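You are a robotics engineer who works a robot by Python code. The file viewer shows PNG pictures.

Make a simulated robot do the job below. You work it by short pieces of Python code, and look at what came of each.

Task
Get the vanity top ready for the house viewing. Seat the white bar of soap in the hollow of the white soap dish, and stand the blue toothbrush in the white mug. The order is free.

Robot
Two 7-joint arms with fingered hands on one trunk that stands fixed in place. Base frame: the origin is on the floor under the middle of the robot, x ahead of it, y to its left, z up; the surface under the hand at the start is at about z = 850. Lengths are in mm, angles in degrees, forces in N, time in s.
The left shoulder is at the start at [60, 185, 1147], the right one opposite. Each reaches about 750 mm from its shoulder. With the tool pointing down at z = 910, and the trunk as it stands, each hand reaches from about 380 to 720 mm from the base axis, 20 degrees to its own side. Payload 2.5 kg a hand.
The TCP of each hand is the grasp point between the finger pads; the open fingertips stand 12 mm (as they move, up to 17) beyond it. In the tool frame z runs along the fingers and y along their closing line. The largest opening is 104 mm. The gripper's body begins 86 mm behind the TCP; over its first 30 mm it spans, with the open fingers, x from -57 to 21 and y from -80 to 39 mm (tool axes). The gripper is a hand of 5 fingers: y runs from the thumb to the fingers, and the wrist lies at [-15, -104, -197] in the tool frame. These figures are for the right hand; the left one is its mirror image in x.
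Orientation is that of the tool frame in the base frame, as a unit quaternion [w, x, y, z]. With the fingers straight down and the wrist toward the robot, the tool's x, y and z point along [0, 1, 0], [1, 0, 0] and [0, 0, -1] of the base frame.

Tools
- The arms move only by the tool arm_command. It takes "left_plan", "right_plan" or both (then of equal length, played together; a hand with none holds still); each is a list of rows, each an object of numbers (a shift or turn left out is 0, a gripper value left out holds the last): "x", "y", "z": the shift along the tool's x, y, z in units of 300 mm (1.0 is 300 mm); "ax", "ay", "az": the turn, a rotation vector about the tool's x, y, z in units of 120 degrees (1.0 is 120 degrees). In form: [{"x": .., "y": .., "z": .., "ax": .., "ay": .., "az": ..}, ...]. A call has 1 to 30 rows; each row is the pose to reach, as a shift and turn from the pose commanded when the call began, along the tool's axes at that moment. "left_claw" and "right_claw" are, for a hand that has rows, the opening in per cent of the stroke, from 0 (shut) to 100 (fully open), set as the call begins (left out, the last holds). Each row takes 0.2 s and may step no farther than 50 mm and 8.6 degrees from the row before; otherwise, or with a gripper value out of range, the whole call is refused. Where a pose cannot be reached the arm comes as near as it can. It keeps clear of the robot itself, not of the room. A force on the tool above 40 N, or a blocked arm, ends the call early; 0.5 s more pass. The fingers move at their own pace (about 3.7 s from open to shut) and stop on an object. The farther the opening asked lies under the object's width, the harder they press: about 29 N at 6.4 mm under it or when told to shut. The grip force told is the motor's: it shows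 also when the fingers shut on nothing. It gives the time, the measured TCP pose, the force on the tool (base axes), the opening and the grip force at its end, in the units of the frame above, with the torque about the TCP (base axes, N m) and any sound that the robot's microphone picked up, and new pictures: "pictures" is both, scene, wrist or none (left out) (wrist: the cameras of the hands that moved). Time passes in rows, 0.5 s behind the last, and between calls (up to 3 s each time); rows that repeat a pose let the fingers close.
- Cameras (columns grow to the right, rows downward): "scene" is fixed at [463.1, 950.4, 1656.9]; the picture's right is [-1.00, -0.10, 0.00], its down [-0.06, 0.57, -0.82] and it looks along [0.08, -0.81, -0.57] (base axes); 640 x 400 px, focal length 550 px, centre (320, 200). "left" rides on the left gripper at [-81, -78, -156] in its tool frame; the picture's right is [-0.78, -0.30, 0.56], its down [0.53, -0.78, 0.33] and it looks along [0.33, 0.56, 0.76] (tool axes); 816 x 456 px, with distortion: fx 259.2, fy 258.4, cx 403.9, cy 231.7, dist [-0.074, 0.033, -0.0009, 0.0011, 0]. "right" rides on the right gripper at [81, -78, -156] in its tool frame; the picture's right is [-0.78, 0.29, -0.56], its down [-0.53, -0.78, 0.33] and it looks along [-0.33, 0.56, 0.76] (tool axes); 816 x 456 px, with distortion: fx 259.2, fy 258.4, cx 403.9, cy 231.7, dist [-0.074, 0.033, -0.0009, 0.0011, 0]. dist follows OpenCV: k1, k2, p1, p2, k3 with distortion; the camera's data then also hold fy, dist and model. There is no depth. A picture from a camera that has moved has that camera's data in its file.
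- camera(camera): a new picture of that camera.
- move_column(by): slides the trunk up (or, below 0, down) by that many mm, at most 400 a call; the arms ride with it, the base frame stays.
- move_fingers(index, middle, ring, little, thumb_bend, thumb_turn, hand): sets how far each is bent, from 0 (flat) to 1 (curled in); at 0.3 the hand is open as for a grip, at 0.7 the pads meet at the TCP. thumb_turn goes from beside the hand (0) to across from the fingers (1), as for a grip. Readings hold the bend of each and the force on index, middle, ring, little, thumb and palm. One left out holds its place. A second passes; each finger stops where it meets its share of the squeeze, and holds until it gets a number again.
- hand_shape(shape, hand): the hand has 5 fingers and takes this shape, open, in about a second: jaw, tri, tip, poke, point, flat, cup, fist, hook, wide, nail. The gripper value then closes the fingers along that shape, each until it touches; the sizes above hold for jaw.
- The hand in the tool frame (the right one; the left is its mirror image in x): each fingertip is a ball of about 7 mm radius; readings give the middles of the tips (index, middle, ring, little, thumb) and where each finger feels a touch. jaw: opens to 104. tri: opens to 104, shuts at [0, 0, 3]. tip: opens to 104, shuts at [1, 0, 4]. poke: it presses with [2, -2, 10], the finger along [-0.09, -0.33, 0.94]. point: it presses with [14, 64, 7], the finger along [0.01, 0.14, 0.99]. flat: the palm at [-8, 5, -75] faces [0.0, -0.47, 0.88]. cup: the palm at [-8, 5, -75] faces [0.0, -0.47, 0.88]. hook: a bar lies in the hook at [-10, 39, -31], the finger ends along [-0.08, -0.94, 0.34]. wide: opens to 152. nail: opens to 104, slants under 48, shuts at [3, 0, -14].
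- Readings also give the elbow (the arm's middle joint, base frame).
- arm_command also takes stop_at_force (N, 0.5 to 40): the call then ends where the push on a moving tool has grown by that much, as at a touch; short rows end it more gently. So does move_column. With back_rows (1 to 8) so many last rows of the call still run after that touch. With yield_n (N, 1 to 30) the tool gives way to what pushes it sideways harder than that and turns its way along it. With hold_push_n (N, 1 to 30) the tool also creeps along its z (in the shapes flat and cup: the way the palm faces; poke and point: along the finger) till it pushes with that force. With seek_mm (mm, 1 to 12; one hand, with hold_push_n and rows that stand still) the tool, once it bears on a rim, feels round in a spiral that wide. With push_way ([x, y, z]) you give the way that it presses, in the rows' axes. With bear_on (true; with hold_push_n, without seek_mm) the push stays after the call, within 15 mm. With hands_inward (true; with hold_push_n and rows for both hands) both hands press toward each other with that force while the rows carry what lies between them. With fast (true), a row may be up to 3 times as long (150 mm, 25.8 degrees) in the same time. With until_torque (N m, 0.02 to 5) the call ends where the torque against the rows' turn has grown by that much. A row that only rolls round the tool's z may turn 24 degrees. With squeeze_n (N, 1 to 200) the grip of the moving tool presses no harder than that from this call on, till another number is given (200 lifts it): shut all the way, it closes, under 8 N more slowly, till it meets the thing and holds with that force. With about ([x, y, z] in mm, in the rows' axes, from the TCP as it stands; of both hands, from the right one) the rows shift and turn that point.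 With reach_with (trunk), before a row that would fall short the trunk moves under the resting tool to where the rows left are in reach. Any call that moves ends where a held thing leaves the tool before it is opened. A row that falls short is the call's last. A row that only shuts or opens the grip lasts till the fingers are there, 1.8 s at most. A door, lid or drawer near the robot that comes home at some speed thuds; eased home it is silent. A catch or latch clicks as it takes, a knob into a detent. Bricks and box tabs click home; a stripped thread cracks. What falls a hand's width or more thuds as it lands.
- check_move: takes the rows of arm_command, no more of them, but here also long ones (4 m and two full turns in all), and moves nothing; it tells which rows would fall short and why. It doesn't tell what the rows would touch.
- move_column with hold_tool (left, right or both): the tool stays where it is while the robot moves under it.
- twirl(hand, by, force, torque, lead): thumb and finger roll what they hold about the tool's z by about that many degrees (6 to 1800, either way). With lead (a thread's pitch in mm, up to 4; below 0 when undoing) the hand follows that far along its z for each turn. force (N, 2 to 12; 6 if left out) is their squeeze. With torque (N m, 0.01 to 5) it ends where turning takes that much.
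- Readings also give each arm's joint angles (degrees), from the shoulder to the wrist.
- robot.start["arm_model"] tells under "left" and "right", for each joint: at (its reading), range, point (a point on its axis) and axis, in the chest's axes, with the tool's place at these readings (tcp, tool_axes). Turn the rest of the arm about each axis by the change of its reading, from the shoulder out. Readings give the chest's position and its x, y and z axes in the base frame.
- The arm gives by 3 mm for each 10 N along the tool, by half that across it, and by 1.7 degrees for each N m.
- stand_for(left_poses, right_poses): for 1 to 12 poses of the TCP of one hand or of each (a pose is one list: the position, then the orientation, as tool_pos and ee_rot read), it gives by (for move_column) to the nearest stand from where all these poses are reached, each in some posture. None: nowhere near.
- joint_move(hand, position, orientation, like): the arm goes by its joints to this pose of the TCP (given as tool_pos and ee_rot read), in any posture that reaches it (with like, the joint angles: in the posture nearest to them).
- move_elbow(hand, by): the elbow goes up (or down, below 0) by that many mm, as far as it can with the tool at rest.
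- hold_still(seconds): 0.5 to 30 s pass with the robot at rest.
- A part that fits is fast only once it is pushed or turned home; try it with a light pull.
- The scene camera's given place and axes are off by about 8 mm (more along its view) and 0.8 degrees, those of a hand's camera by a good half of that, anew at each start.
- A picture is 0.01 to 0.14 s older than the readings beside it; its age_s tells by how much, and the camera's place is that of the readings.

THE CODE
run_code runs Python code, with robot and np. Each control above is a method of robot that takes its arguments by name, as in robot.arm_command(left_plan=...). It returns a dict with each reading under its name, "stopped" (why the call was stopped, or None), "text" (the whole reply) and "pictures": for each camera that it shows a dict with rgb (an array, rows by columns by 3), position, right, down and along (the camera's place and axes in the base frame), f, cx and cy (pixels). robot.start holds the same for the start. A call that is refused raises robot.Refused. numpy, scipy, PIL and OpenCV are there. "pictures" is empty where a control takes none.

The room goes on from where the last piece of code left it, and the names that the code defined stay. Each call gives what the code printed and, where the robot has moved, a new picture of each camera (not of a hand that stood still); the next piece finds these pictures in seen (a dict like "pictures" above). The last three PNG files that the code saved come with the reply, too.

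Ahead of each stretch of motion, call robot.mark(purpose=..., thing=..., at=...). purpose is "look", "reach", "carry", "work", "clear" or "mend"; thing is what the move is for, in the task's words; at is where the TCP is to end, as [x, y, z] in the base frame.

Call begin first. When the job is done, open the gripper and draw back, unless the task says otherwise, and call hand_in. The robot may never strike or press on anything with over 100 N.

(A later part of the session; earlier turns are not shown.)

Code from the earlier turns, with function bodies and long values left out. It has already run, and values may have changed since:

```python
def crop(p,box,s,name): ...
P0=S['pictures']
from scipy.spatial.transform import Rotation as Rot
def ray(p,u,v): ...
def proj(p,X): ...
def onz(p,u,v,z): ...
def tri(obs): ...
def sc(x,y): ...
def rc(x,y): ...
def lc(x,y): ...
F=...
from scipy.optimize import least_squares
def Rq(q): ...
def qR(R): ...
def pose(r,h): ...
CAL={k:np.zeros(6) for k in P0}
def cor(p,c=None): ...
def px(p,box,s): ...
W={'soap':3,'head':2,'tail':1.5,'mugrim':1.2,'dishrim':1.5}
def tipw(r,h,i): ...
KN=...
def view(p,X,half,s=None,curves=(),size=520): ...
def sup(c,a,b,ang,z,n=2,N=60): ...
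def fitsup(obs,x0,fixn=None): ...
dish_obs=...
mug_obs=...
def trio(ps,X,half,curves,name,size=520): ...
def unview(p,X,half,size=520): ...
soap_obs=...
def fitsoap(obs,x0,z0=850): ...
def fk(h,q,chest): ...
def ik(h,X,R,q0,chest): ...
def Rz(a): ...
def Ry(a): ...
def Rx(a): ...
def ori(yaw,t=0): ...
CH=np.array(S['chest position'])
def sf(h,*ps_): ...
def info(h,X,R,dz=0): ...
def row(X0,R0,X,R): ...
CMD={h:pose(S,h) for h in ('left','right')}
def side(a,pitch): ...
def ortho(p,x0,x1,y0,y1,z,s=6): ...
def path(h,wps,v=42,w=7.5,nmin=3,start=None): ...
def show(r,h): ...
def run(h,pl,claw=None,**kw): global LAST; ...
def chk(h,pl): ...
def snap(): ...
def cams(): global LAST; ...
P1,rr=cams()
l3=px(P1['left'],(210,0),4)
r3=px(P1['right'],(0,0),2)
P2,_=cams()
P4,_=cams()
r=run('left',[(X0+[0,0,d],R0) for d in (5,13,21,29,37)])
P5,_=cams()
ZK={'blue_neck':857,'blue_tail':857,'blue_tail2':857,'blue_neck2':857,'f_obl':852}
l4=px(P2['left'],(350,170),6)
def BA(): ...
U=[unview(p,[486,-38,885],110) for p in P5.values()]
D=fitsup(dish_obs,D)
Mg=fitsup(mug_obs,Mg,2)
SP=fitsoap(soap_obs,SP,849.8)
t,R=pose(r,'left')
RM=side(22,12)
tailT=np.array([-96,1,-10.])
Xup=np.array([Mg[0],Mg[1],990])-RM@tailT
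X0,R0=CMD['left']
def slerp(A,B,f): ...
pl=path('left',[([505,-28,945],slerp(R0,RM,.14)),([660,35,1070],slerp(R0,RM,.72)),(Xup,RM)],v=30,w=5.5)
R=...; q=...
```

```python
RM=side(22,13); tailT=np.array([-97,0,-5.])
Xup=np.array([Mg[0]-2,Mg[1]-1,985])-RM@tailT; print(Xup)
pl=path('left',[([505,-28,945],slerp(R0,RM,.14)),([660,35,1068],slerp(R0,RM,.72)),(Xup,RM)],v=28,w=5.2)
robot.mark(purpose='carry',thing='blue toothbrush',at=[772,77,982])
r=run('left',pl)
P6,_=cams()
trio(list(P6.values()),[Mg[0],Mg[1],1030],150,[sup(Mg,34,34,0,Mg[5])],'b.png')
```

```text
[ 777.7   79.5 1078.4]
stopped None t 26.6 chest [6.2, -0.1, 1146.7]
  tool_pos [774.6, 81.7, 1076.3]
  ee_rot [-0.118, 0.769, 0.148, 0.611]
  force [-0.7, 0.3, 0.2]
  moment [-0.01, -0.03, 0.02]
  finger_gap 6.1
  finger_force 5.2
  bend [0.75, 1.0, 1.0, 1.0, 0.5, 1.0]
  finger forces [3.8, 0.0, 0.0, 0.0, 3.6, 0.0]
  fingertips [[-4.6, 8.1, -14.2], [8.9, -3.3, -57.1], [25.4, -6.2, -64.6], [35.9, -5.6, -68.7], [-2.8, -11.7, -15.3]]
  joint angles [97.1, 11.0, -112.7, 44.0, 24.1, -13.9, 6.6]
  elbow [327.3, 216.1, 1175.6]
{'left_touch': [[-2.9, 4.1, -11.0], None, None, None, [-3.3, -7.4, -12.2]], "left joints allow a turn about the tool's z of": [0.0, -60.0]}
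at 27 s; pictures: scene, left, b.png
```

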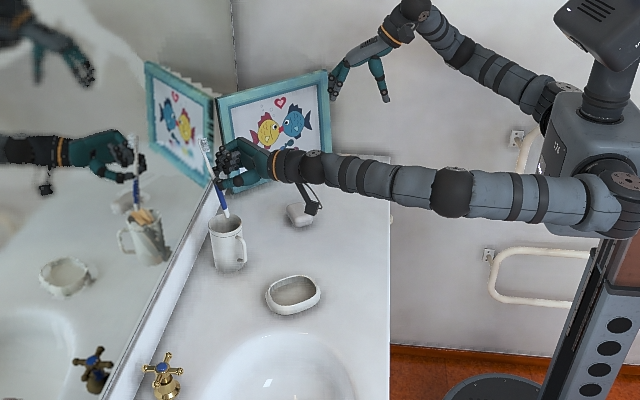

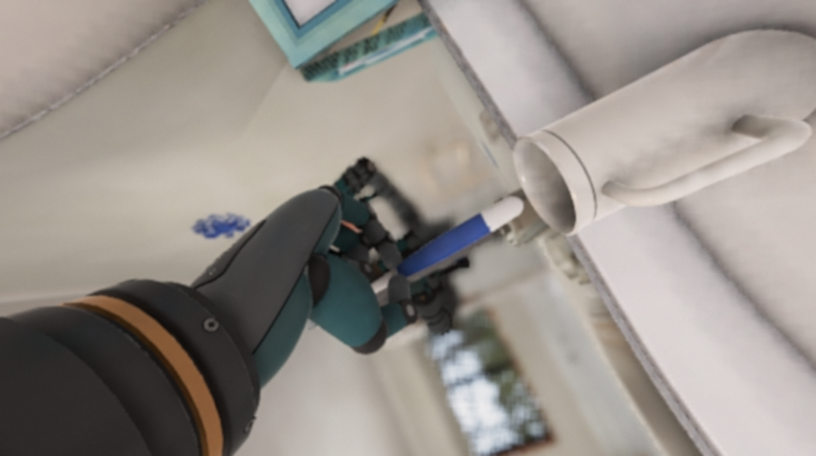

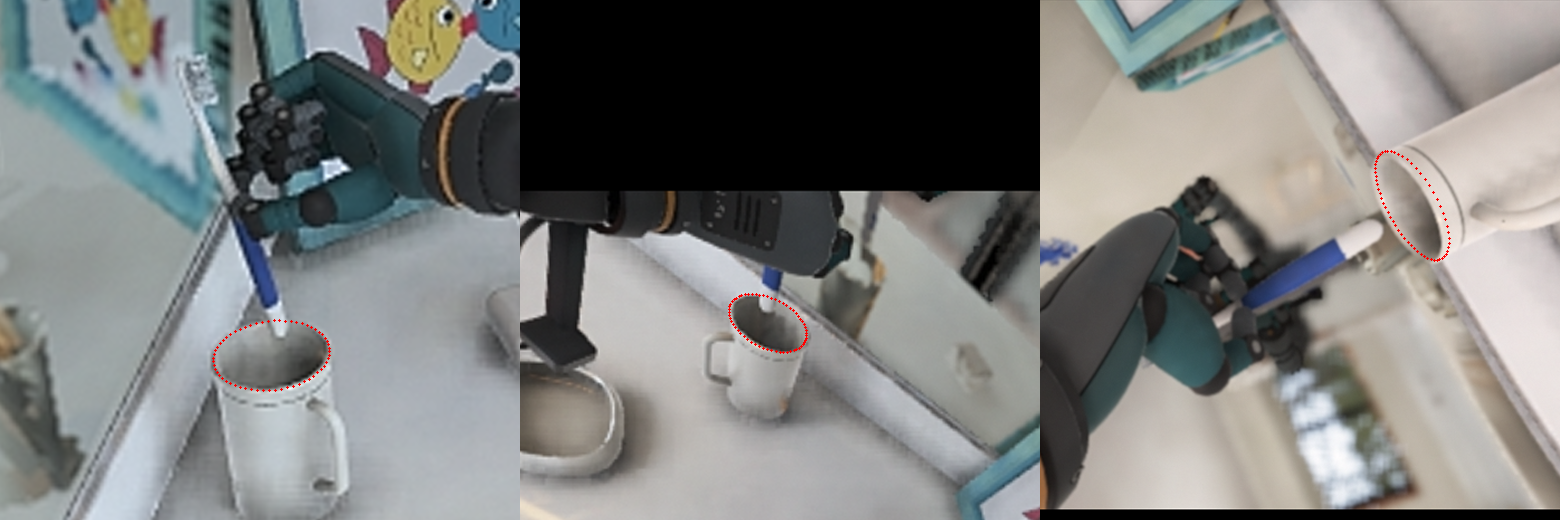

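```python
U=[unview(p,[Mg[0],Mg[1],1030],150) for p in P6.values()]
tl,e=tri([(cor(p),u,v) for p,u,v in [U[0](281,337),U[1](767,312),U[2](1382,228)]]); print('tail',tl,e)
Xc=CMD['left'][0]; dirv=np.array([np.cos(np.radians(22)),np.sin(np.radians(22)),0])
sh=np.r_[Mg[:2],0]-10*dirv-np.r_[tl[:2],0]; print(sh)
assert np.linalg.norm(sh)<16
Xe=np.r_[(Xc+sh)[:2],983.]
robot.mark(purpose='carry',thing='blue toothbrush',at=Xe.tolist())
r=run('left',path('left',[(Xe+[0,0,17],RM)],v=16))
r=run('left',[(Xe+[0,0,d],RM) for d in (14,11,8,5,2.5,0)],stop_at_force=2)
P7,_=cams()
trio(list(P7.values()),[Mg[0],Mg[1],975],90,[],'b.png')
```

```text
tail [747.8  73.6 979.5] [1.8 2.9 3.3]
[-2.2 -6.8  0. ]
stopped None t 29.3 chest [6.2, -0.4, 1146.7]
  tool_pos [774.2, 73.8, 998.0]
  ee_rot [-0.117, 0.768, 0.149, 0.612]
  force [0.1, 0.0, -0.1]
  moment [-0.01, -0.01, 0.0]
  finger_gap 6.1
  finger_force 5.6
  bend [0.75, 1.0, 1.0, 1.0, 0.5, 1.0]
  finger forces [3.8, 0.1, 0.0, 0.0, 3.6, 0.0]
  fingertips [[-4.6, 8.1, -14.2], [8.9, -3.3, -57.1], [25.4, -6.2, -64.6], [35.9, -5.6, -68.7], [-2.8, -11.7, -15.3]]
  joint angles [81.6, 8.8, -95.1, 37.7, -0.4, -13.1, 10.7]
  elbow [326.5, 206.0, 1107.8]
{'left_touch': [[-4.0, 4.2, -11.3], None, None, None, [-2.8, -6.5, -12.1]], "left joints allow a turn about the tool's z of": [0.0, 0.0]}
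stopped None t 30.8 chest [6.2, -0.3, 1146.7]
  tool_pos [774.8, 74.3, 980.6]
  ee_rot [-0.119, 0.769, 0.149, 0.611]
  force [0.5, 0.2, 0.1]
  moment [-0.02, 0.0, 0.01]
  finger_gap 6.1
  finger_force 4.8
  bend [0.75, 1.0, 1.0, 1.0, 0.5, 1.0]
  finger forces [3.8, 0.1, 0.1, 0.0, 3.6, 0.0]
  fingertips [[-4.6, 8.1, -14.2], [8.9, -3.3, -57.1], [25.4, -6.2, -64.6], [35.9, -5.6, -68.7], [-2.8, -11.7, -15.3]]
  joint angles [77.9, 7.3, -89.8, 34.2, -7.4, -11.3, 11.7]
  elbow [323.5, 203.3, 1092.1]
{'left_touch': [[-3.0, 4.3, -11.0], None, None, None, [-3.2, -7.0, -12.6]], "left joints allow a turn about the tool's z of": [0.0, 0.0]}
at 31 s; pictures: scene, left, b.png
```

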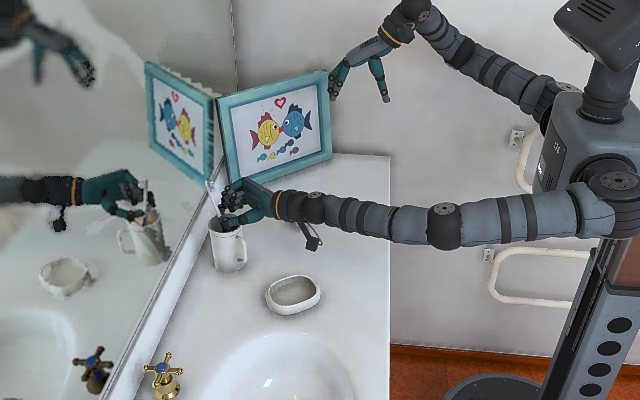

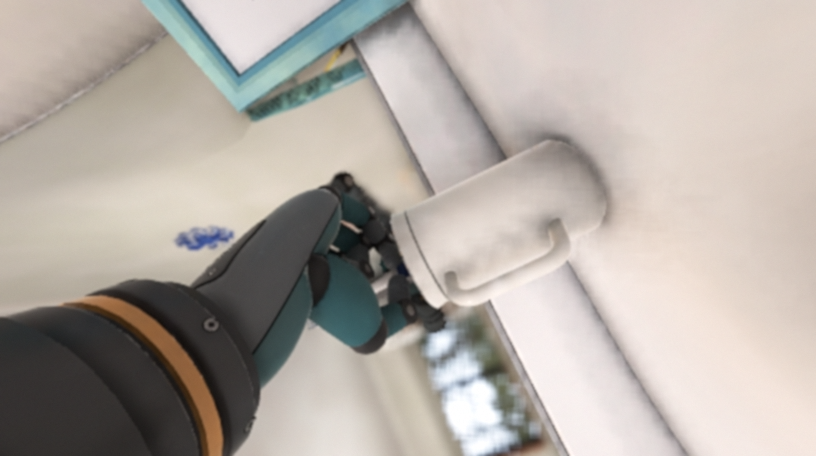

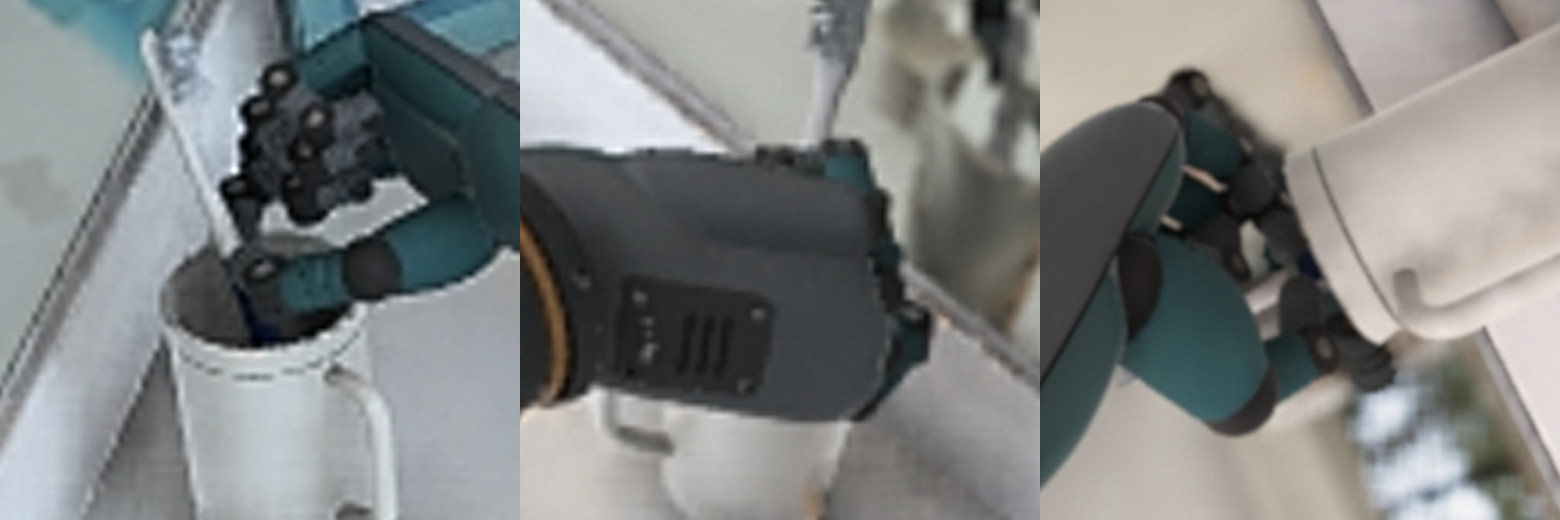

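```python
robot.mark(purpose='clear',thing='blue toothbrush',at=Xe.tolist())
r=run('left',[CMD['left']],claw=30)
print(r['text'][-300:])
P8,_=cams()
trio(list(P8.values()),[Mg[0],Mg[1],975],100,[sup(Mg,34,34,0,Mg[5])],'b.png')
```

```text
stopped None t 32.5 chest [6.1, -0.3, 1146.7]
  tool_pos [774.7, 74.2, 980.7]
  ee_rot [-0.117, 0.769, 0.149, 0.611]
  force [0.5, 0.0, -1.0]
  moment [0.02, 0.0, -0.01]
  finger_gap 31.0
  finger_force 0.1
  bend [0.7, 0.93, 0.95, 0.97, 0.5, 1.0]
  finger forces [0.0, 0.0, 0.0, 0.0, 0.0, 0.0]
  fingertips [[-1.8, 23.2, -13.3], [8.7, -3.7, -46.7], [24.4, -7.1, -56.1], [36.3, -8.7, -63.3], [-2.1, -23.8, -15.1]]
  joint angles [77.9, 7.3, -89.8, 34.2, -7.4, -11.3, 11.7]
  elbow [323.5, 203.3, 1092.1]
{'left_mean force': [-0.02, -0.13, -0.04], 'right_mean force': [-0.11, -0.21, 0.21], "left joints allow a turn about the tool's z of": [0.0, 0.0]}
1, 44.1, -61.4, 95.6, -107.7, 101.1, -134.8]
right_elbow: [258.4, -361.3, 1196.0]
left joints allow a turn about the tool's z of: [0.0, 0.0]
trunk travel left (down, up): [-702.0, 148.0]
chest position: [6.1, -0.3, 1146.7]
chest axes: [[1.0, 0.0, -0.0049], [0.0, 1.0, 0.0009], [0.0049, -0.0009, 1.0]]
at 33 s; pictures: scene, left, b.png
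```

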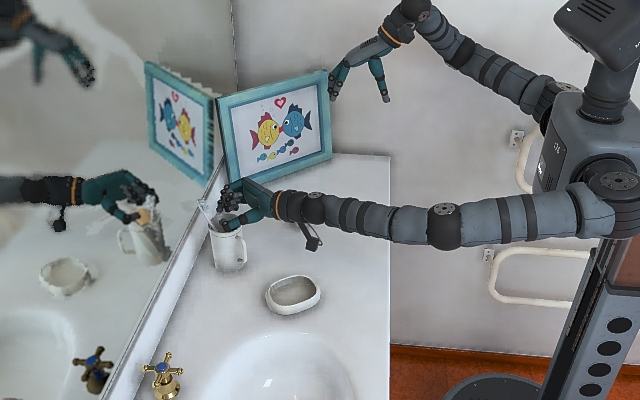

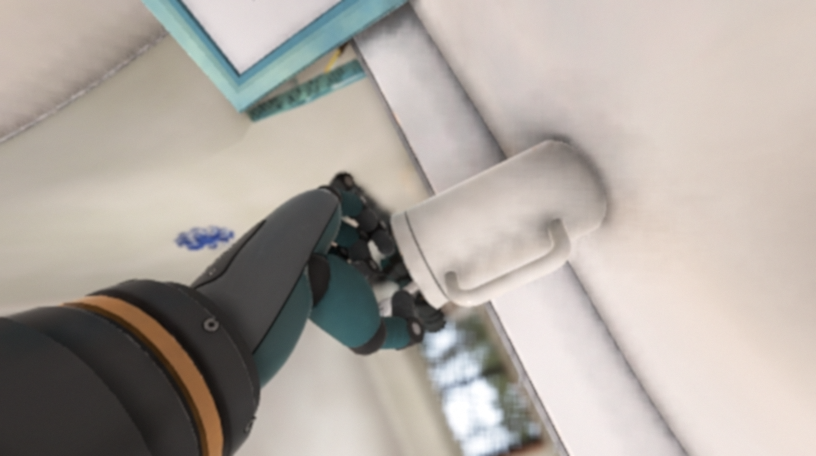

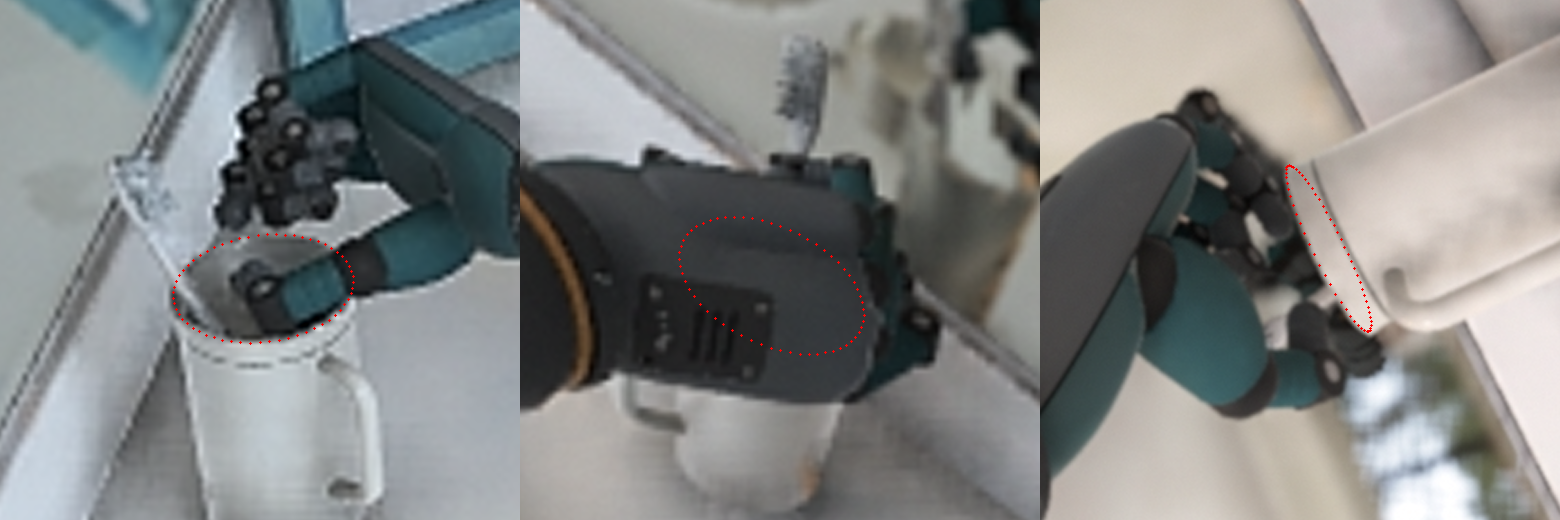

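```python
XP=np.array([570,400,1170.]); RP=side(50,22)
pl=path('left',[(Xe-35*dirv+[0,0,28],RM),([650,130,1095],side(30,16)),(XP,RP)])
if chk('left',pl):
    robot.mark(purpose='clear',thing='blue toothbrush',at=XP.tolist())
    r=run('left',pl,claw=45)
PT=np.array([1,0,4.])
def tcp(P,R): return np.array(P,float)-R@PT
for dz in (70,110):
  for t in (48,52,55):
    for yw in (118,125):
        Ra,Rb=ori(28,t),ori(yw,t)
        wp=[(tcp([SP[0],SP[1],920+dz],Ra),Ra),(tcp([SP[0],SP[1],865+dz],Ra),Ra),(tcp([SP[0],SP[1],915+dz],Ra),Ra),(tcp([D[0],D[1],915+dz],Rb),Rb),(tcp([D[0],D[1],870+dz],Rb),Rb)]
        print(dz,t,yw,robot.check_move(right_plan=[row(*CMD['right'],X,R) for X,R in wp])['text'].split('right fingertips')[0][:260])
```

```text
15 every row is in reach
left fingertips at the last pose, as now bent (base frame): [[577.0, 376.0, 1170.0], [539.0, 373.0, 1193.0], [536.0, 373.0, 1211.0], [533.0, 372.0, 1225.0], [541.0, 406.0, 1171.0]]
stopped None t 36.7 chest [4.0, 1.4, 1146.7]
  tool_pos [568.5, 401.5, 1167.3]
  ee_rot [-0.236, 0.751, 0.351, 0.507]
  force [-0.3, 0.3, -0.1]
  moment [-0.01, -0.01, -0.03]
  finger_gap 47.8
  finger_force 0.0
  bend [0.6, 0.93, 0.95, 0.97, 0.39, 1.0]
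  finger forces [0.0, 0.0, 0.1, 0.0, 0.0, 0.1]
  fingertips [[-0.6, 31.5, -13.9], [8.7, -3.7, -46.7], [24.8, -7.8, -54.8], [35.7, -7.8, -61.8], [-0.7, -32.2, -14.0]]
  joint angles [115.7, 73.4, -97.4, 102.6, 48.1, -51.8, -22.4]
  elbow [147.7, 436.8, 1183.8]
{"left joints allow a turn about the tool's z of": [170.0, -230.0]}
70 48 118 every row is in reach

70 48 125 every row is in reach

70 52 118 every row is in reach

70 52 125 every row is in reach

70 55 118 every row is in reach

70 55 125 every row is in reach

110 48 118 every row is in reach

110 48 125 every row is in reach

110 52 118 every row is in reach

110 52 125 every row is in reach

110 55 118 every row is in reach

110 55 125 every row is in reach
at 37 s; pictures: scene, left
```

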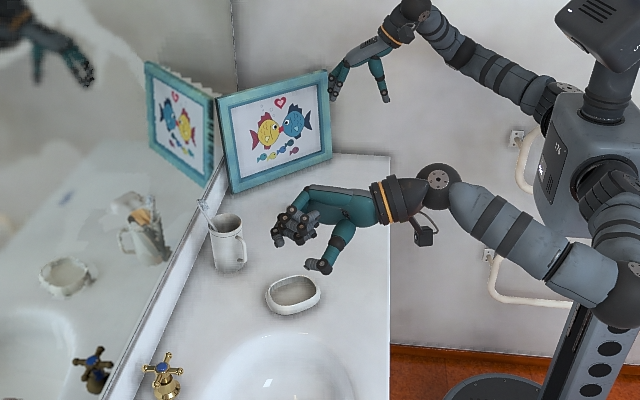

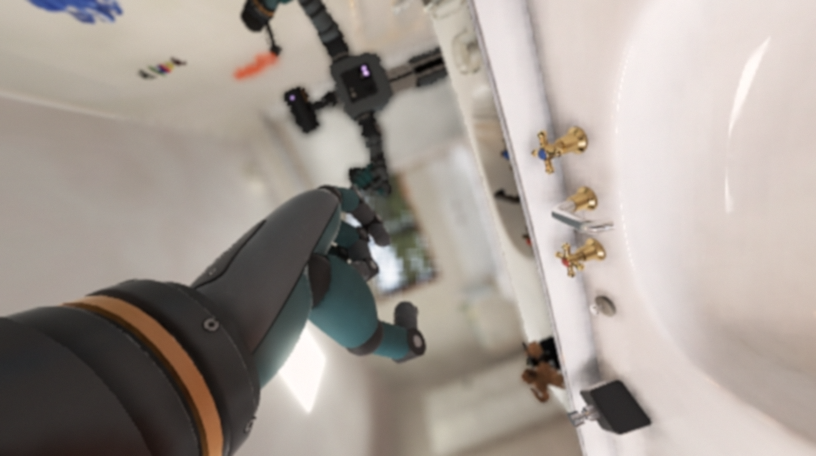

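```python
for dz in (0,35):
  for t in (45,50,54):
    for yw in (118,125):
        Ra,Rb=ori(28,t),ori(yw,t)
        wp=[(tcp([SP[0],SP[1],920+dz],Ra),Ra),(tcp([SP[0],SP[1],865+dz],Ra),Ra),(tcp([SP[0],SP[1],915+dz],Ra),Ra),(tcp([D[0],D[1],915+dz],Rb),Rb),(tcp([D[0],D[1],870+dz],Rb),Rb)]
        print(dz,t,yw,robot.check_move(right_plan=[row(*CMD['right'],X,R) for X,R in wp])['text'].split('right fingertips')[0][:260])
P9,_=cams()
def soapc(c,a,z0): return [sup(c,35,22.5,a,z0+19,6),sup(c,35,22.5,a,z0+9,6)]
trio([P9['right'],P4['left'],P1['left']],[SP[0],SP[1],865],55,soapc(SP,SP[2],850),'a.png')
trio([P9['scene'],P9['right']],[D[0],D[1],865],80,[sup(D,D[2],D[3],D[4],D[5],D[6])],'b.png')
```

```text
0 45 118 every row is in reach

0 45 125 right hand would fall short: row 4, 5 (row 4: joint 5 at its end (1 is at the shoulder); short by 5.0 mm and 2.0 degrees; the last pose is in reach with the trunk moved by -100.0 mm; with reach_with the robot looks for a place from which the rows are in reach)
0 50 118 every row is in reach

0 50 125 right hand would fall short: row 5 (row 5: joint 4, 5 at its end (1 is at the shoulder); short by 12.0 mm and 0.0 degrees; the last pose is in reach with the trunk moved by -50.0 mm; with reach_with the robot looks for a place from which the rows are in reach)
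0 54 118 every row is in reach

0 54 125 every row is in reach

35 45 118 every row is in reach

35 45 125 right hand would fall short: row 5 (row 5: joint 5 at its end (1 is at the shoulder); short by 45.0 mm and 0.0 degrees; the last pose is in reach with the trunk moved by -50.0 mm; with reach_with the robot looks for a place from which the rows are in reach)

35 50 118 every row is in reach

35 50 125 every row is in reach

35 54 118 every row is in reach

35 54 125 every row is in reach
at 37 s; pictures: scene, a.png, b.png
```

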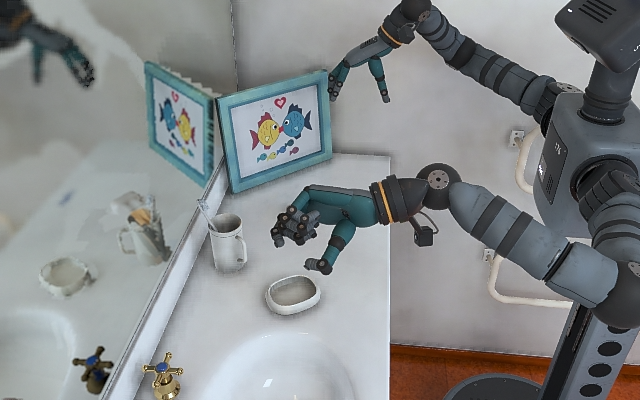

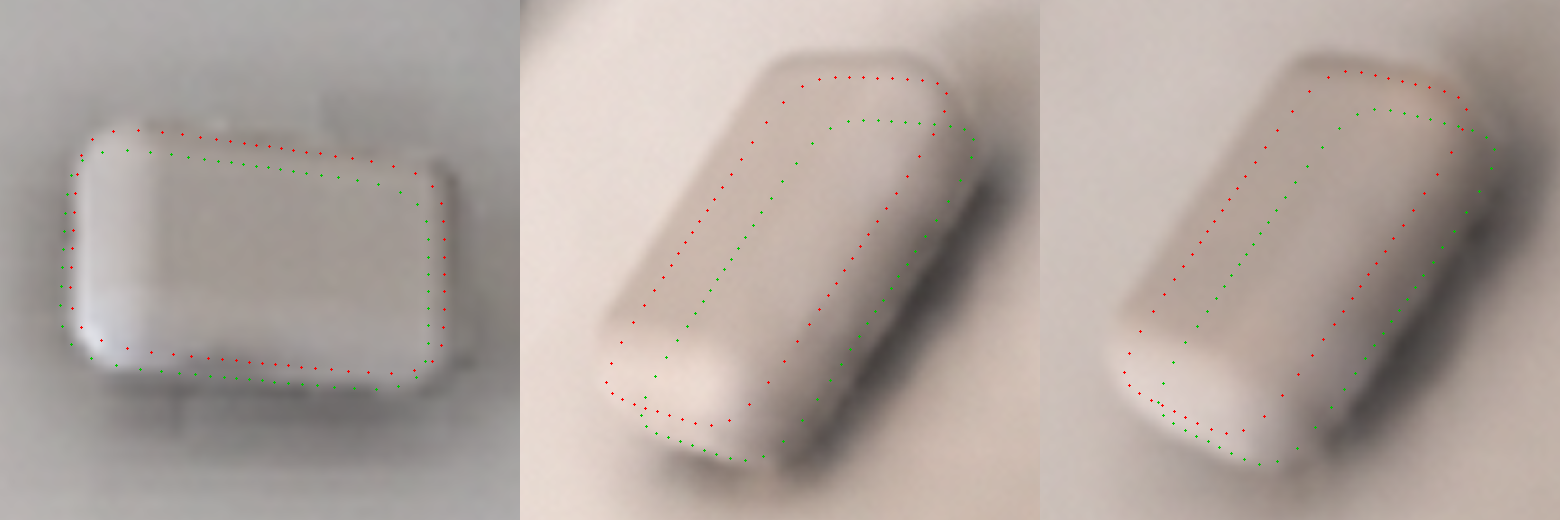

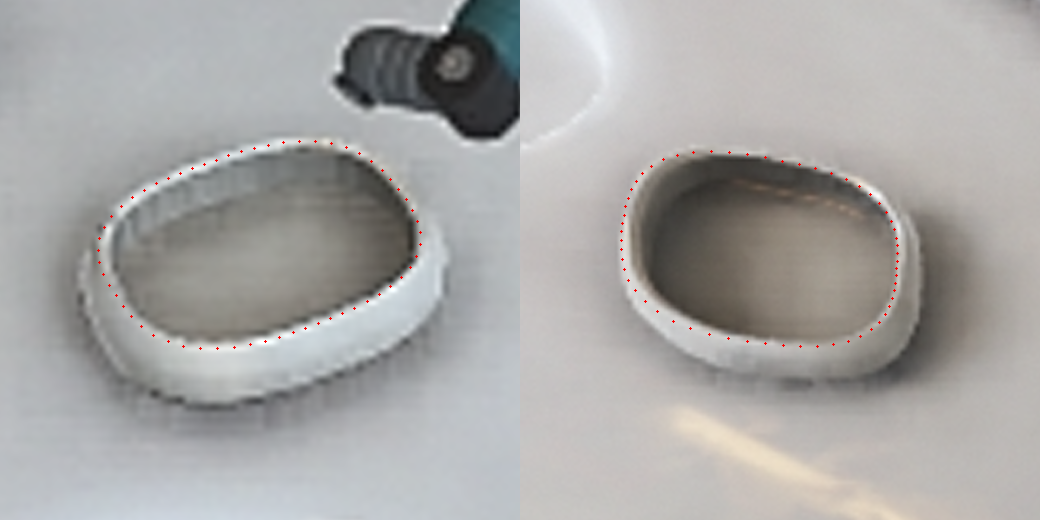

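```python
TT=52
Ra=ori(SP[2]-90,TT)
pl=path('right',[(tcp([610,-116,965],ori(24,46)),ori(24,46)),(tcp([SP[0],SP[1],900],Ra),Ra)])
if chk('right',pl):
    robot.mark(purpose='reach',thing='white bar of soap',at=tcp([SP[0],SP[1],865],Ra).tolist())
    r=robot.hand_shape(shape='tip',hand='right')
    r=run('right',pl,claw=63)
    P10,_=cams()
    t,R=pose(r,'right')
    trio([P10['scene'],P10['right']],[SP[0],SP[1],880],70,soapc(SP,SP[2],850)+[np.array([tipw(r,'right',i) for i in (0,4)])],'a.png',700)
    print([tipw(r,'right',i) for i in range(5)])
```

```text
12 every row is in reach
right fingertips at the last pose, as now bent (base frame): [[673.0, -77.0, 897.0], [679.0, -86.0, 910.0], [682.0, -93.0, 925.0], [678.0, -89.0, 949.0], [571.0, -134.0, 902.0]]
stopped None t 41.3 chest [4.9, 1.6, 1146.5]
  tool_pos [623.1, -107.2, 903.8]
  ee_rot [0.375, 0.465, 0.77, -0.226]
  force [0.6, -0.6, -0.5]
  moment [-0.01, -0.02, -0.02]
  finger_gap 66.8
  finger_force 0.0
  bend [0.45, 0.93, 0.95, 0.96, 0.44, 1.0]
  finger forces [0.0, 0.0, 0.0, 0.0, 0.1, 0.1]
  fingertips [[0.5, 38.9, 4.1], [-8.7, -3.5, -46.3], [-25.7, -6.5, -55.4], [-37.5, -8.3, -61.6], [-0.3, -40.9, 3.0]]
  joint angles [90.3, 11.9, -114.9, 74.8, -148.6, 70.1, -137.7]
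  elbow [326.4, -222.0, 1137.3]
{"right joints allow a turn about the tool's z of": [70.0, -20.0]}
[array([658.9, -91.7, 900.9]), array([605.5, -81.3, 939.2]), array([604.4, -85.7, 958.2]), array([603.9, -88.7, 971.3]), array([ 588.1, -128.5,  902.2])]
at 41 s; pictures: scene, right, a.png
```

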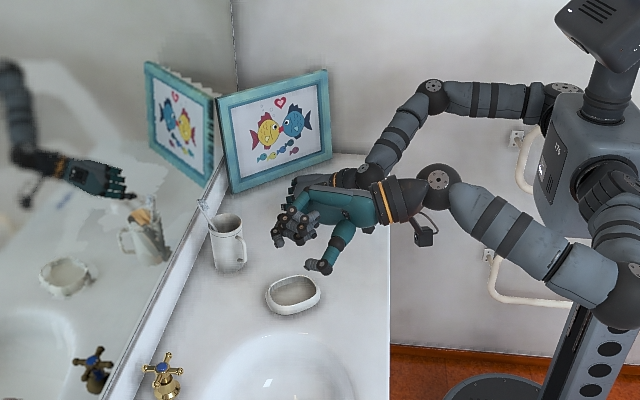

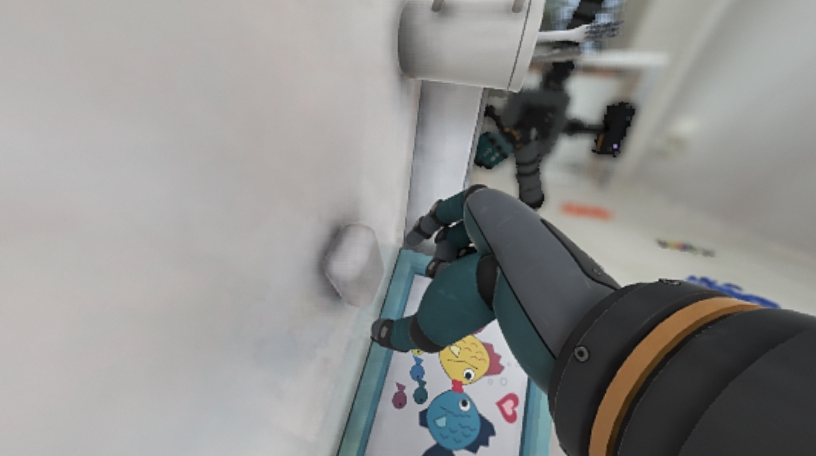

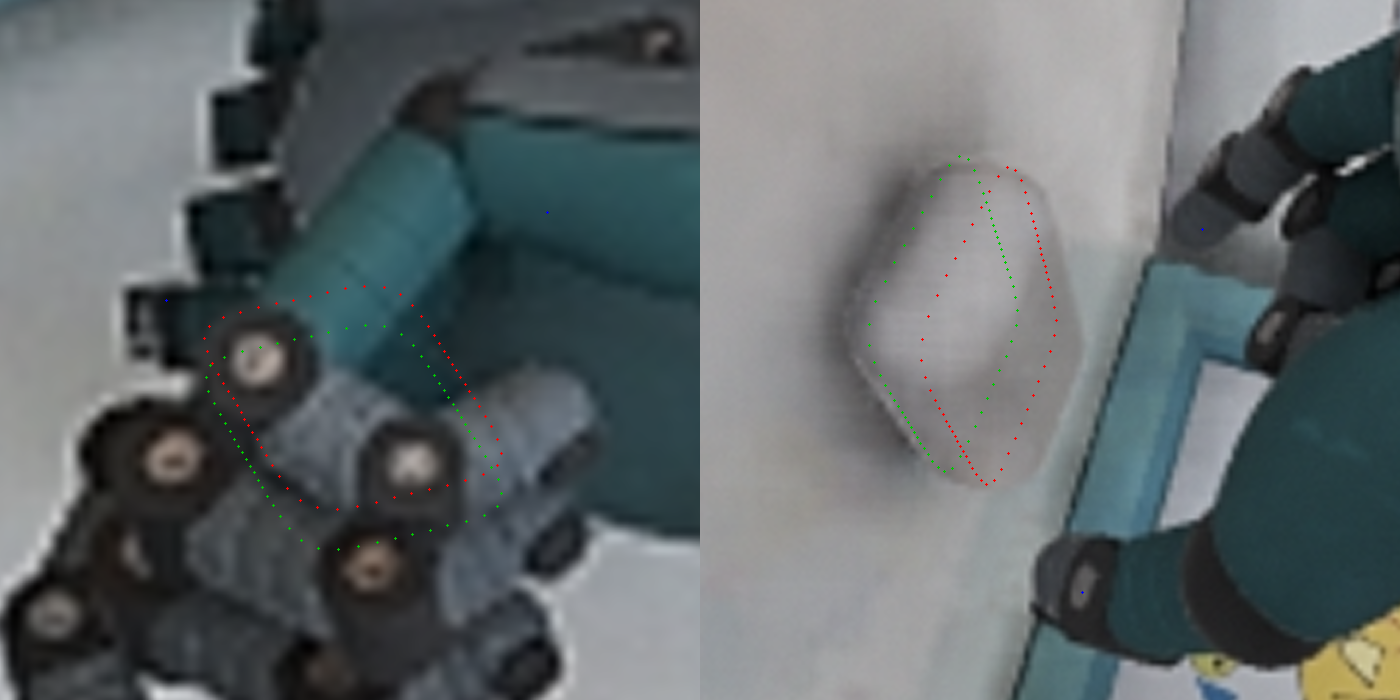

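```python
u=unview(P10['right'],[SP[0],SP[1],880],70,700); u4=unview(P4['left'],[SP[0],SP[1],865],55)
obs2=soap_obs+[u(*a) for a in [(975,162),(1025,175),(1052,225),(1082,325),(1070,395),(1035,468),(990,488),(935,470),(885,400),(850,335),(875,255),(925,180)]]+[u4(*a) for a in [(790,53),(890,50),(940,75),(720,135),(660,235),(605,335),(605,400),(660,445),(745,467),(850,370),(920,250)]]
SP=fitsoap(obs2,SP,849.8)
PT=np.array([.5,-1,3.5]); Ra=ori(SP[2]-90,TT); Rb=ori(121,TT)
zg=849.8+SP[5]/2+.5
Xg=tcp([SP[0],SP[1],zg],Ra); print(Xg)
ok=chk('right',[(Xg,Ra),(Xg+[0,0,45],Ra),(tcp([600,20,925],ori(75,TT)),ori(75,TT)),(tcp([D[0],D[1],905],Rb),Rb),(tcp([D[0],D[1],867],Rb),Rb)])
robot.mark(purpose='reach',thing='white bar of soap',at=Xg.tolist())
r=run('right',path('right',[(Xg,Ra)],v=14))
print([tipw(r,'right',i) for i in (0,4)])
P11,_=cams()
trio([P11['right']],[SP[0],SP[1],868],60,soapc(SP,SP[2],850)+[np.array([tipw(r,'right',i) for i in (0,4)])],'a.png',700)
```

```text
[ 625.1 -107.8  118.4   72.7   46.1   29.5   12.1] 0.9442599972710483
[ 624.8 -105.1  867.6]
5 every row is in reach
right fingertips at the last pose, as now bent (base frame): [[580.0, 196.0, 867.0], [573.0, 141.0, 906.0], [577.0, 140.0, 923.0], [579.0, 140.0, 937.0], [621.0, 127.0, 868.0]]
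stopped None t 42.8 chest [4.9, 1.6, 1146.5]
  tool_pos [622.5, -104.1, 866.3]
  ee_rot [0.375, 0.461, 0.772, -0.225]
  force [-0.4, -0.4, 0.6]
  moment [0.01, 0.03, 0.01]
  finger_gap 66.8
  finger_force 0.0
  bend [0.45, 0.93, 0.95, 0.96, 0.44, 1.0]
  finger forces [0.0, 0.1, 0.0, 0.0, 0.0, 0.1]
  fingertips [[0.5, 38.9, 4.1], [-8.7, -3.5, -46.3], [-25.7, -6.5, -55.4], [-37.5, -8.3, -61.6], [-0.3, -40.9, 3.0]]
  joint angles [85.9, 10.1, -116.9, 70.8, -152.0, 67.5, -134.8]
  elbow [327.9, -217.2, 1116.8]
{"right joints allow a turn about the tool's z of": [60.0, -30.0]}
[array([658.1, -88.2, 863.3]), array([ 587.7, -125.7,  864.8])]
at 43 s; pictures: scene, right, a.png
```

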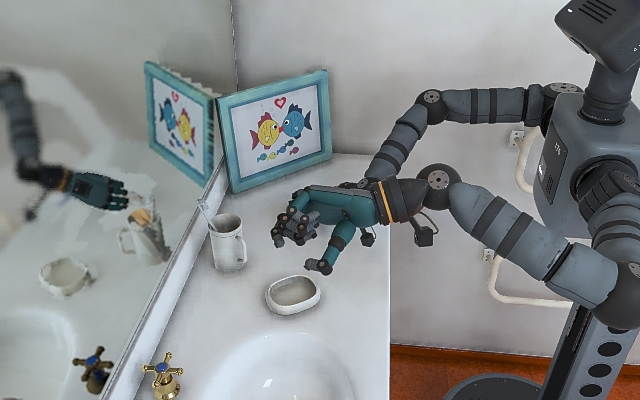

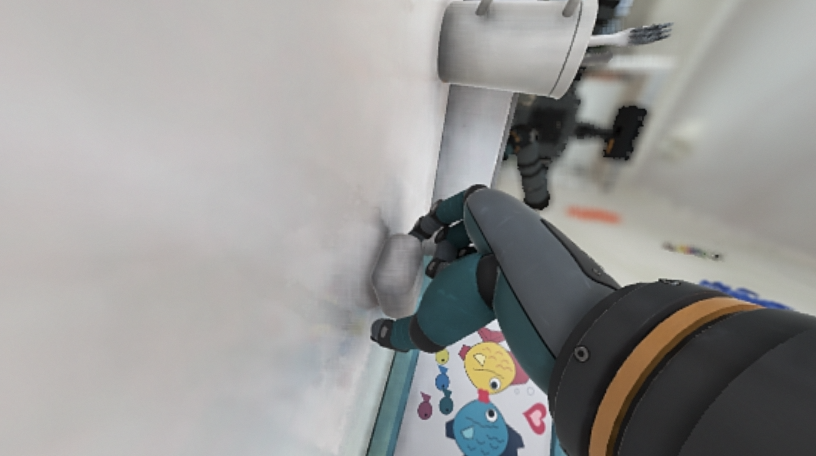

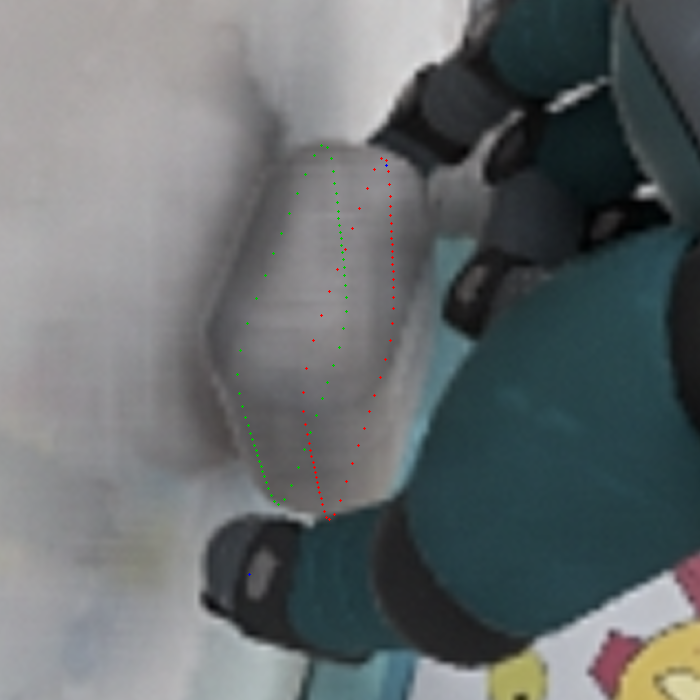

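```python
r=run('right',[CMD['right']],claw=0,squeeze_n=10)
if 33<r['right_finger_gap']<52 and min(r['right_finger forces'][0],r['right_finger forces'][4])>2.5:
    robot.mark(purpose='carry',thing='white bar of soap',at=tcp([D[0],D[1],872],Rb).tolist())
    r=run('right',[(Xg+[0,0,d],Ra) for d in (4,12,22,30)])
P12,_=cams()
t,R=pose(r,'right')
trio([P12['right']],t,60,[np.array([tipw(r,'right',i) for i in (0,4)])],'a.png',700)
```

```text
stopped None t 44.7 chest [5.0, 1.6, 1146.5]
  tool_pos [622.6, -104.0, 866.5]
  ee_rot [0.375, 0.461, 0.772, -0.225]
  force [-0.8, -1.0, 0.0]
  moment [-0.01, 0.01, -0.01]
  finger_gap 42.3
  finger_force 9.8
  bend [0.55, 0.96, 0.98, 0.99, 0.53, 1.0]
  finger forces [8.9, 0.0, 0.0, 0.1, 8.9, 0.0]
  fingertips [[0.0, 25.9, 3.8], [-9.2, -3.3, -53.3], [-24.4, -6.4, -60.0], [-35.1, -8.2, -65.8], [-0.1, -31.7, 2.6]]
  joint angles [85.9, 10.2, -116.9, 70.9, -152.0, 67.5, -134.8]
  elbow [327.9, -217.2, 1116.8]
{'left_mean force': [0.12, 0.15, -0.08], 'right_mean force': [0.06, 0.12, 0.07], 'right_touch': [[-0.2, 21.1, 4.0], None, None, None, [-0.4, -25.6, 2.0]], "right joints allow a turn about the tool's z of": [60.0, -30.0]}
stopped None t 46.0 chest [5.1, 1.6, 1146.5]
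  tool_pos [621.9, -103.6, 898.1]
  ee_rot [0.375, 0.461, 0.772, -0.226]
  force [1.5, -0.4, -1.1]
  moment [0.01, 0.02, 0.04]
  finger_gap 42.5
  finger_force 9.6
  bend [0.55, 1.0, 1.0, 1.0, 0.53, 1.0]
  finger forces [9.6, 0.0, 0.0, 0.0, 9.6, 0.1]
  fingertips [[0.0, 25.9, 3.8], [-9.5, -2.7, -59.2], [-25.1, -4.3, -65.7], [-36.7, -5.1, -71.3], [-0.1, -31.7, 2.6]]
  joint angles [89.9, 11.6, -115.6, 74.5, -149.0, 69.4, -137.2]
  elbow [326.5, -219.7, 1136.4]
{'right_touch': [[0.3, 21.5, 3.7], None, None, None, [-0.6, -26.6, 2.5]], "right joints allow a turn about the tool's z of": [70.0, -20.0]}
at 46 s; pictures: scene, right, a.png
```

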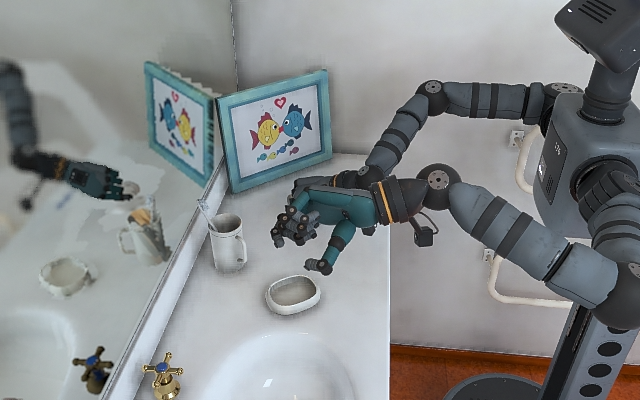

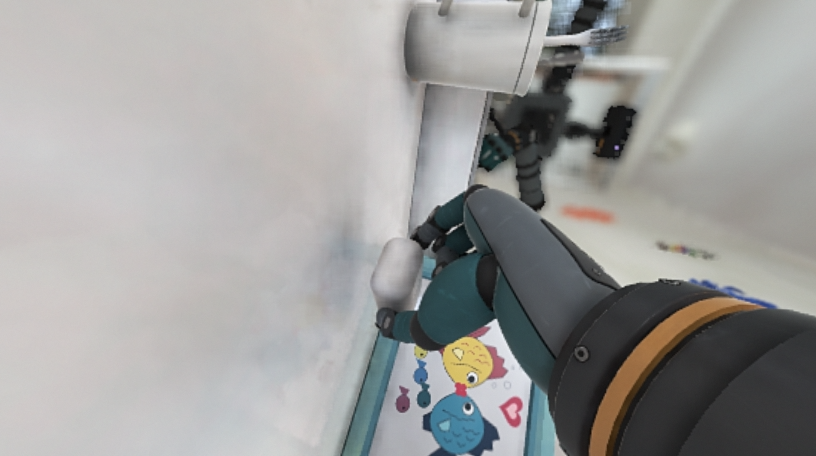

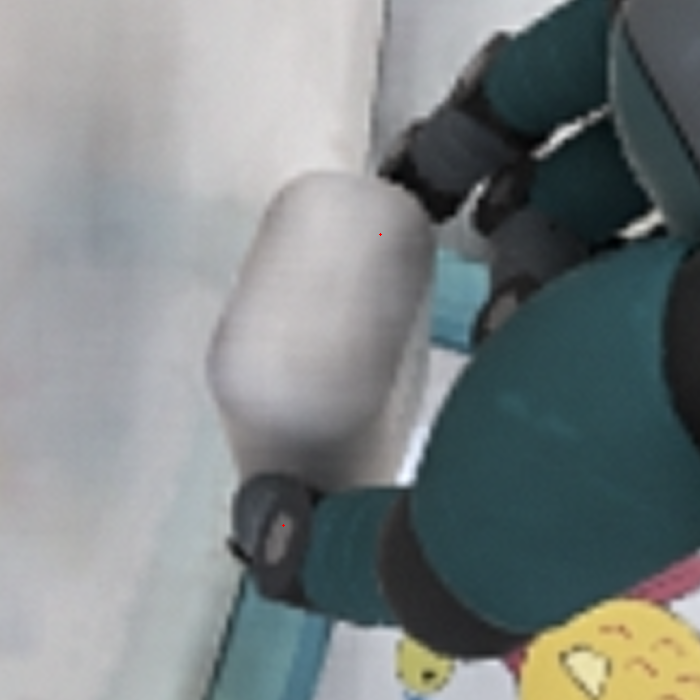

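```python
PT=np.array([0,-2.8,3.2]); Rb=ori(121,TT); Rm=ori(68,TT)
pl=path('right',[(tcp([608,10,918],Rm),Rm),(tcp([D[0],D[1],903],Rb),Rb)],v=32,w=6)
if chk('right',pl+[(tcp([D[0],D[1],867],Rb),Rb)]):
    robot.mark(purpose='carry',thing='white bar of soap',at=tcp([D[0],D[1],872],Rb).tolist())
    r=run('right',pl)
    print(CMD['right'][0],[tipw(r,'right',i) for i in (0,4)])
    P13,_=cams()
    trio([P13['scene'],P13['right']],[D[0],D[1],880],80,[sup(D,D[2],D[3],D[4],D[5],D[6]),np.array([tipw(r,'right',i) for i in (0,4)])],'a.png',700)
```

```text
19 every row is in reach
right fingertips at the last pose, as now bent (base frame): [[586.0, 186.0, 867.0], [563.0, 138.0, 913.0], [567.0, 140.0, 930.0], [571.0, 141.0, 942.0], [615.0, 136.0, 867.0]]
stopped None t 50.0 chest [5.2, 2.2, 1146.0]
  tool_pos [598.0, 163.4, 904.8]
  ee_rot [0.421, -0.24, 0.867, 0.118]
  force [-0.2, 0.0, -1.1]
  moment [0.0, -0.01, -0.01]
  finger_gap 42.4
  finger_force 10.2
  bend [0.55, 1.0, 1.0, 1.0, 0.54, 1.0]
  finger forces [9.3, 0.0, 0.0, 0.1, 9.3, 0.1]
  fingertips [[0.0, 25.9, 3.8], [-9.5, -2.7, -59.2], [-25.1, -4.3, -65.7], [-36.7, -5.1, -71.3], [-0.1, -31.7, 2.6]]
  joint angles [90.7, -6.6, -131.5, 40.1, -161.5, -32.3, -155.6]
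  elbow [328.8, -139.4, 1137.3]
{'right_touch': [[0.6, 22.4, 4.0], None, None, None, [-0.1, -27.0, 2.9]], "right joints allow a turn about the tool's z of": [60.0, -20.0]}
[598.5 161.6 905. ] [array([587.2, 187.1, 902.5]), array([616.1, 137.3, 903.2])]
at 50 s; pictures: scene, right, a.png
```

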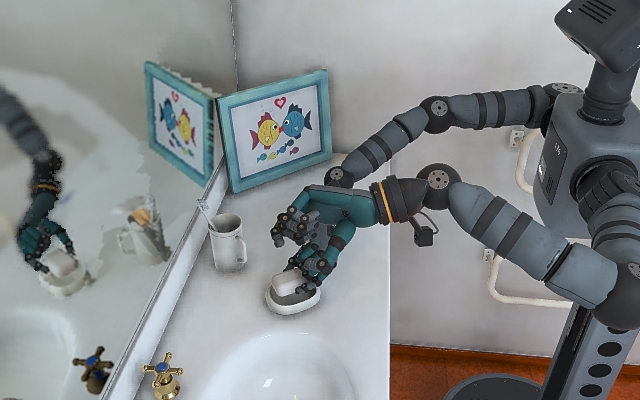

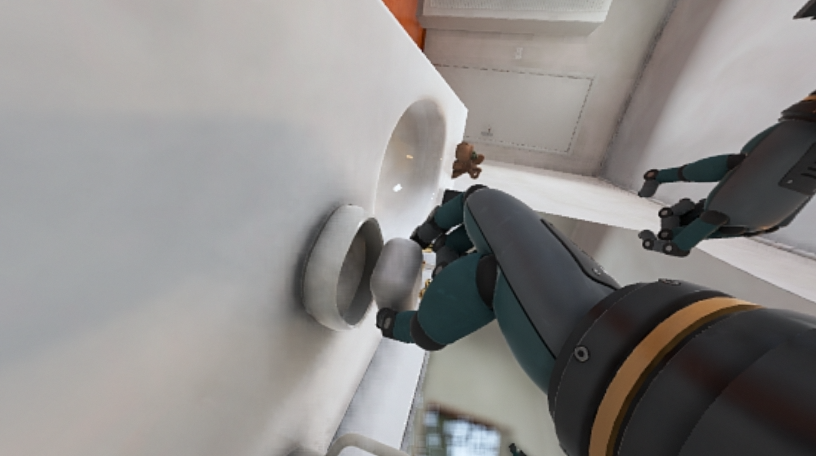

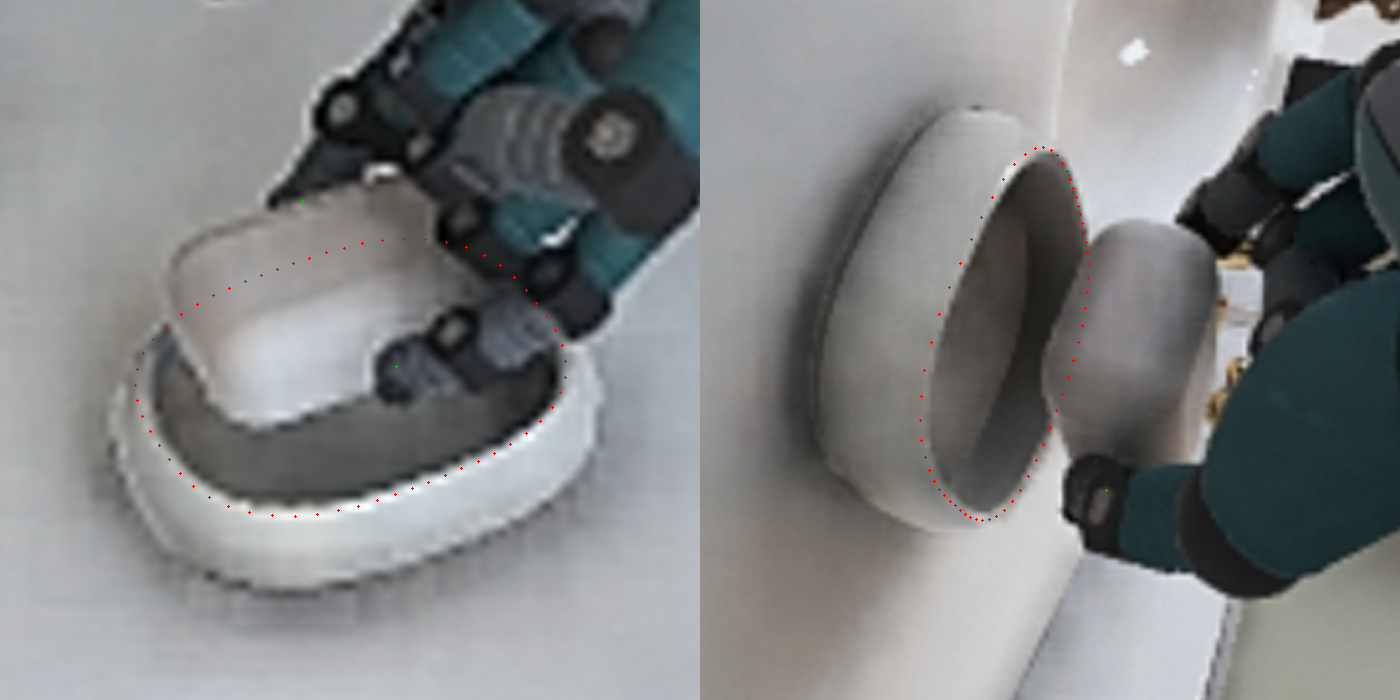

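```python
cx,cy=D[0]+.4,D[1]-1.2
r=run('right',[(tcp([cx,cy,z],Rb),Rb) for z in (899,894,889,885,882,880,878,876,874.5,873,871.5,870,868.5,867)],stop_at_force=1.5)
print([tipw(r,'right',i) for i in (0,4)])
P14,_=cams()
trio([P14['scene'],P14['right']],[D[0],D[1],872],70,[sup(D,D[2],D[3],D[4],D[5],D[6]),np.array([tipw(r,'right',i) for i in (0,4)])],'a.png',750)
```

```text
stopped stopped in row 7 (right hand): the force on the tool changed by as much as was asked; the commanded pose now lies on the row's line, as far along as the tool got t 51.9 chest [5.0, 2.4, 1146.0]
  tool_pos [598.9, 162.4, 884.8]
  ee_rot [0.422, -0.239, 0.866, 0.119]
  force [0.2, 0.3, -0.3]
  moment [0.05, 0.03, -0.03]
  finger_gap 42.3
  finger_force 10.0
  bend [0.55, 1.0, 1.0, 1.0, 0.54, 1.0]
  finger forces [9.6, 0.1, 0.0, 0.0, 9.5, 0.0]
  fingertips [[0.0, 25.9, 3.8], [-9.5, -2.7, -59.2], [-25.1, -4.3, -65.7], [-36.7, -5.1, -71.3], [-0.1, -31.7, 2.6]]
  joint angles [86.9, -7.6, -131.4, 36.0, -161.6, -33.5, -157.6]
  elbow [325.5, -134.4, 1116.8]
{'right_touch': [[0.5, 22.1, 4.1], None, None, None, [0.1, -25.3, 2.8]], "right joints allow a turn about the tool's z of": [60.0, -10.0], 'stopped in row 7 (right hand)': "the force on the tool changed by as much as was asked; the commanded pose now lies on the row's line, as far along as the tool got"}
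[array([588.1, 186.2, 882.6]), array([617. , 136.3, 883.1])]
at 52 s; pictures: scene, right, a.png
```

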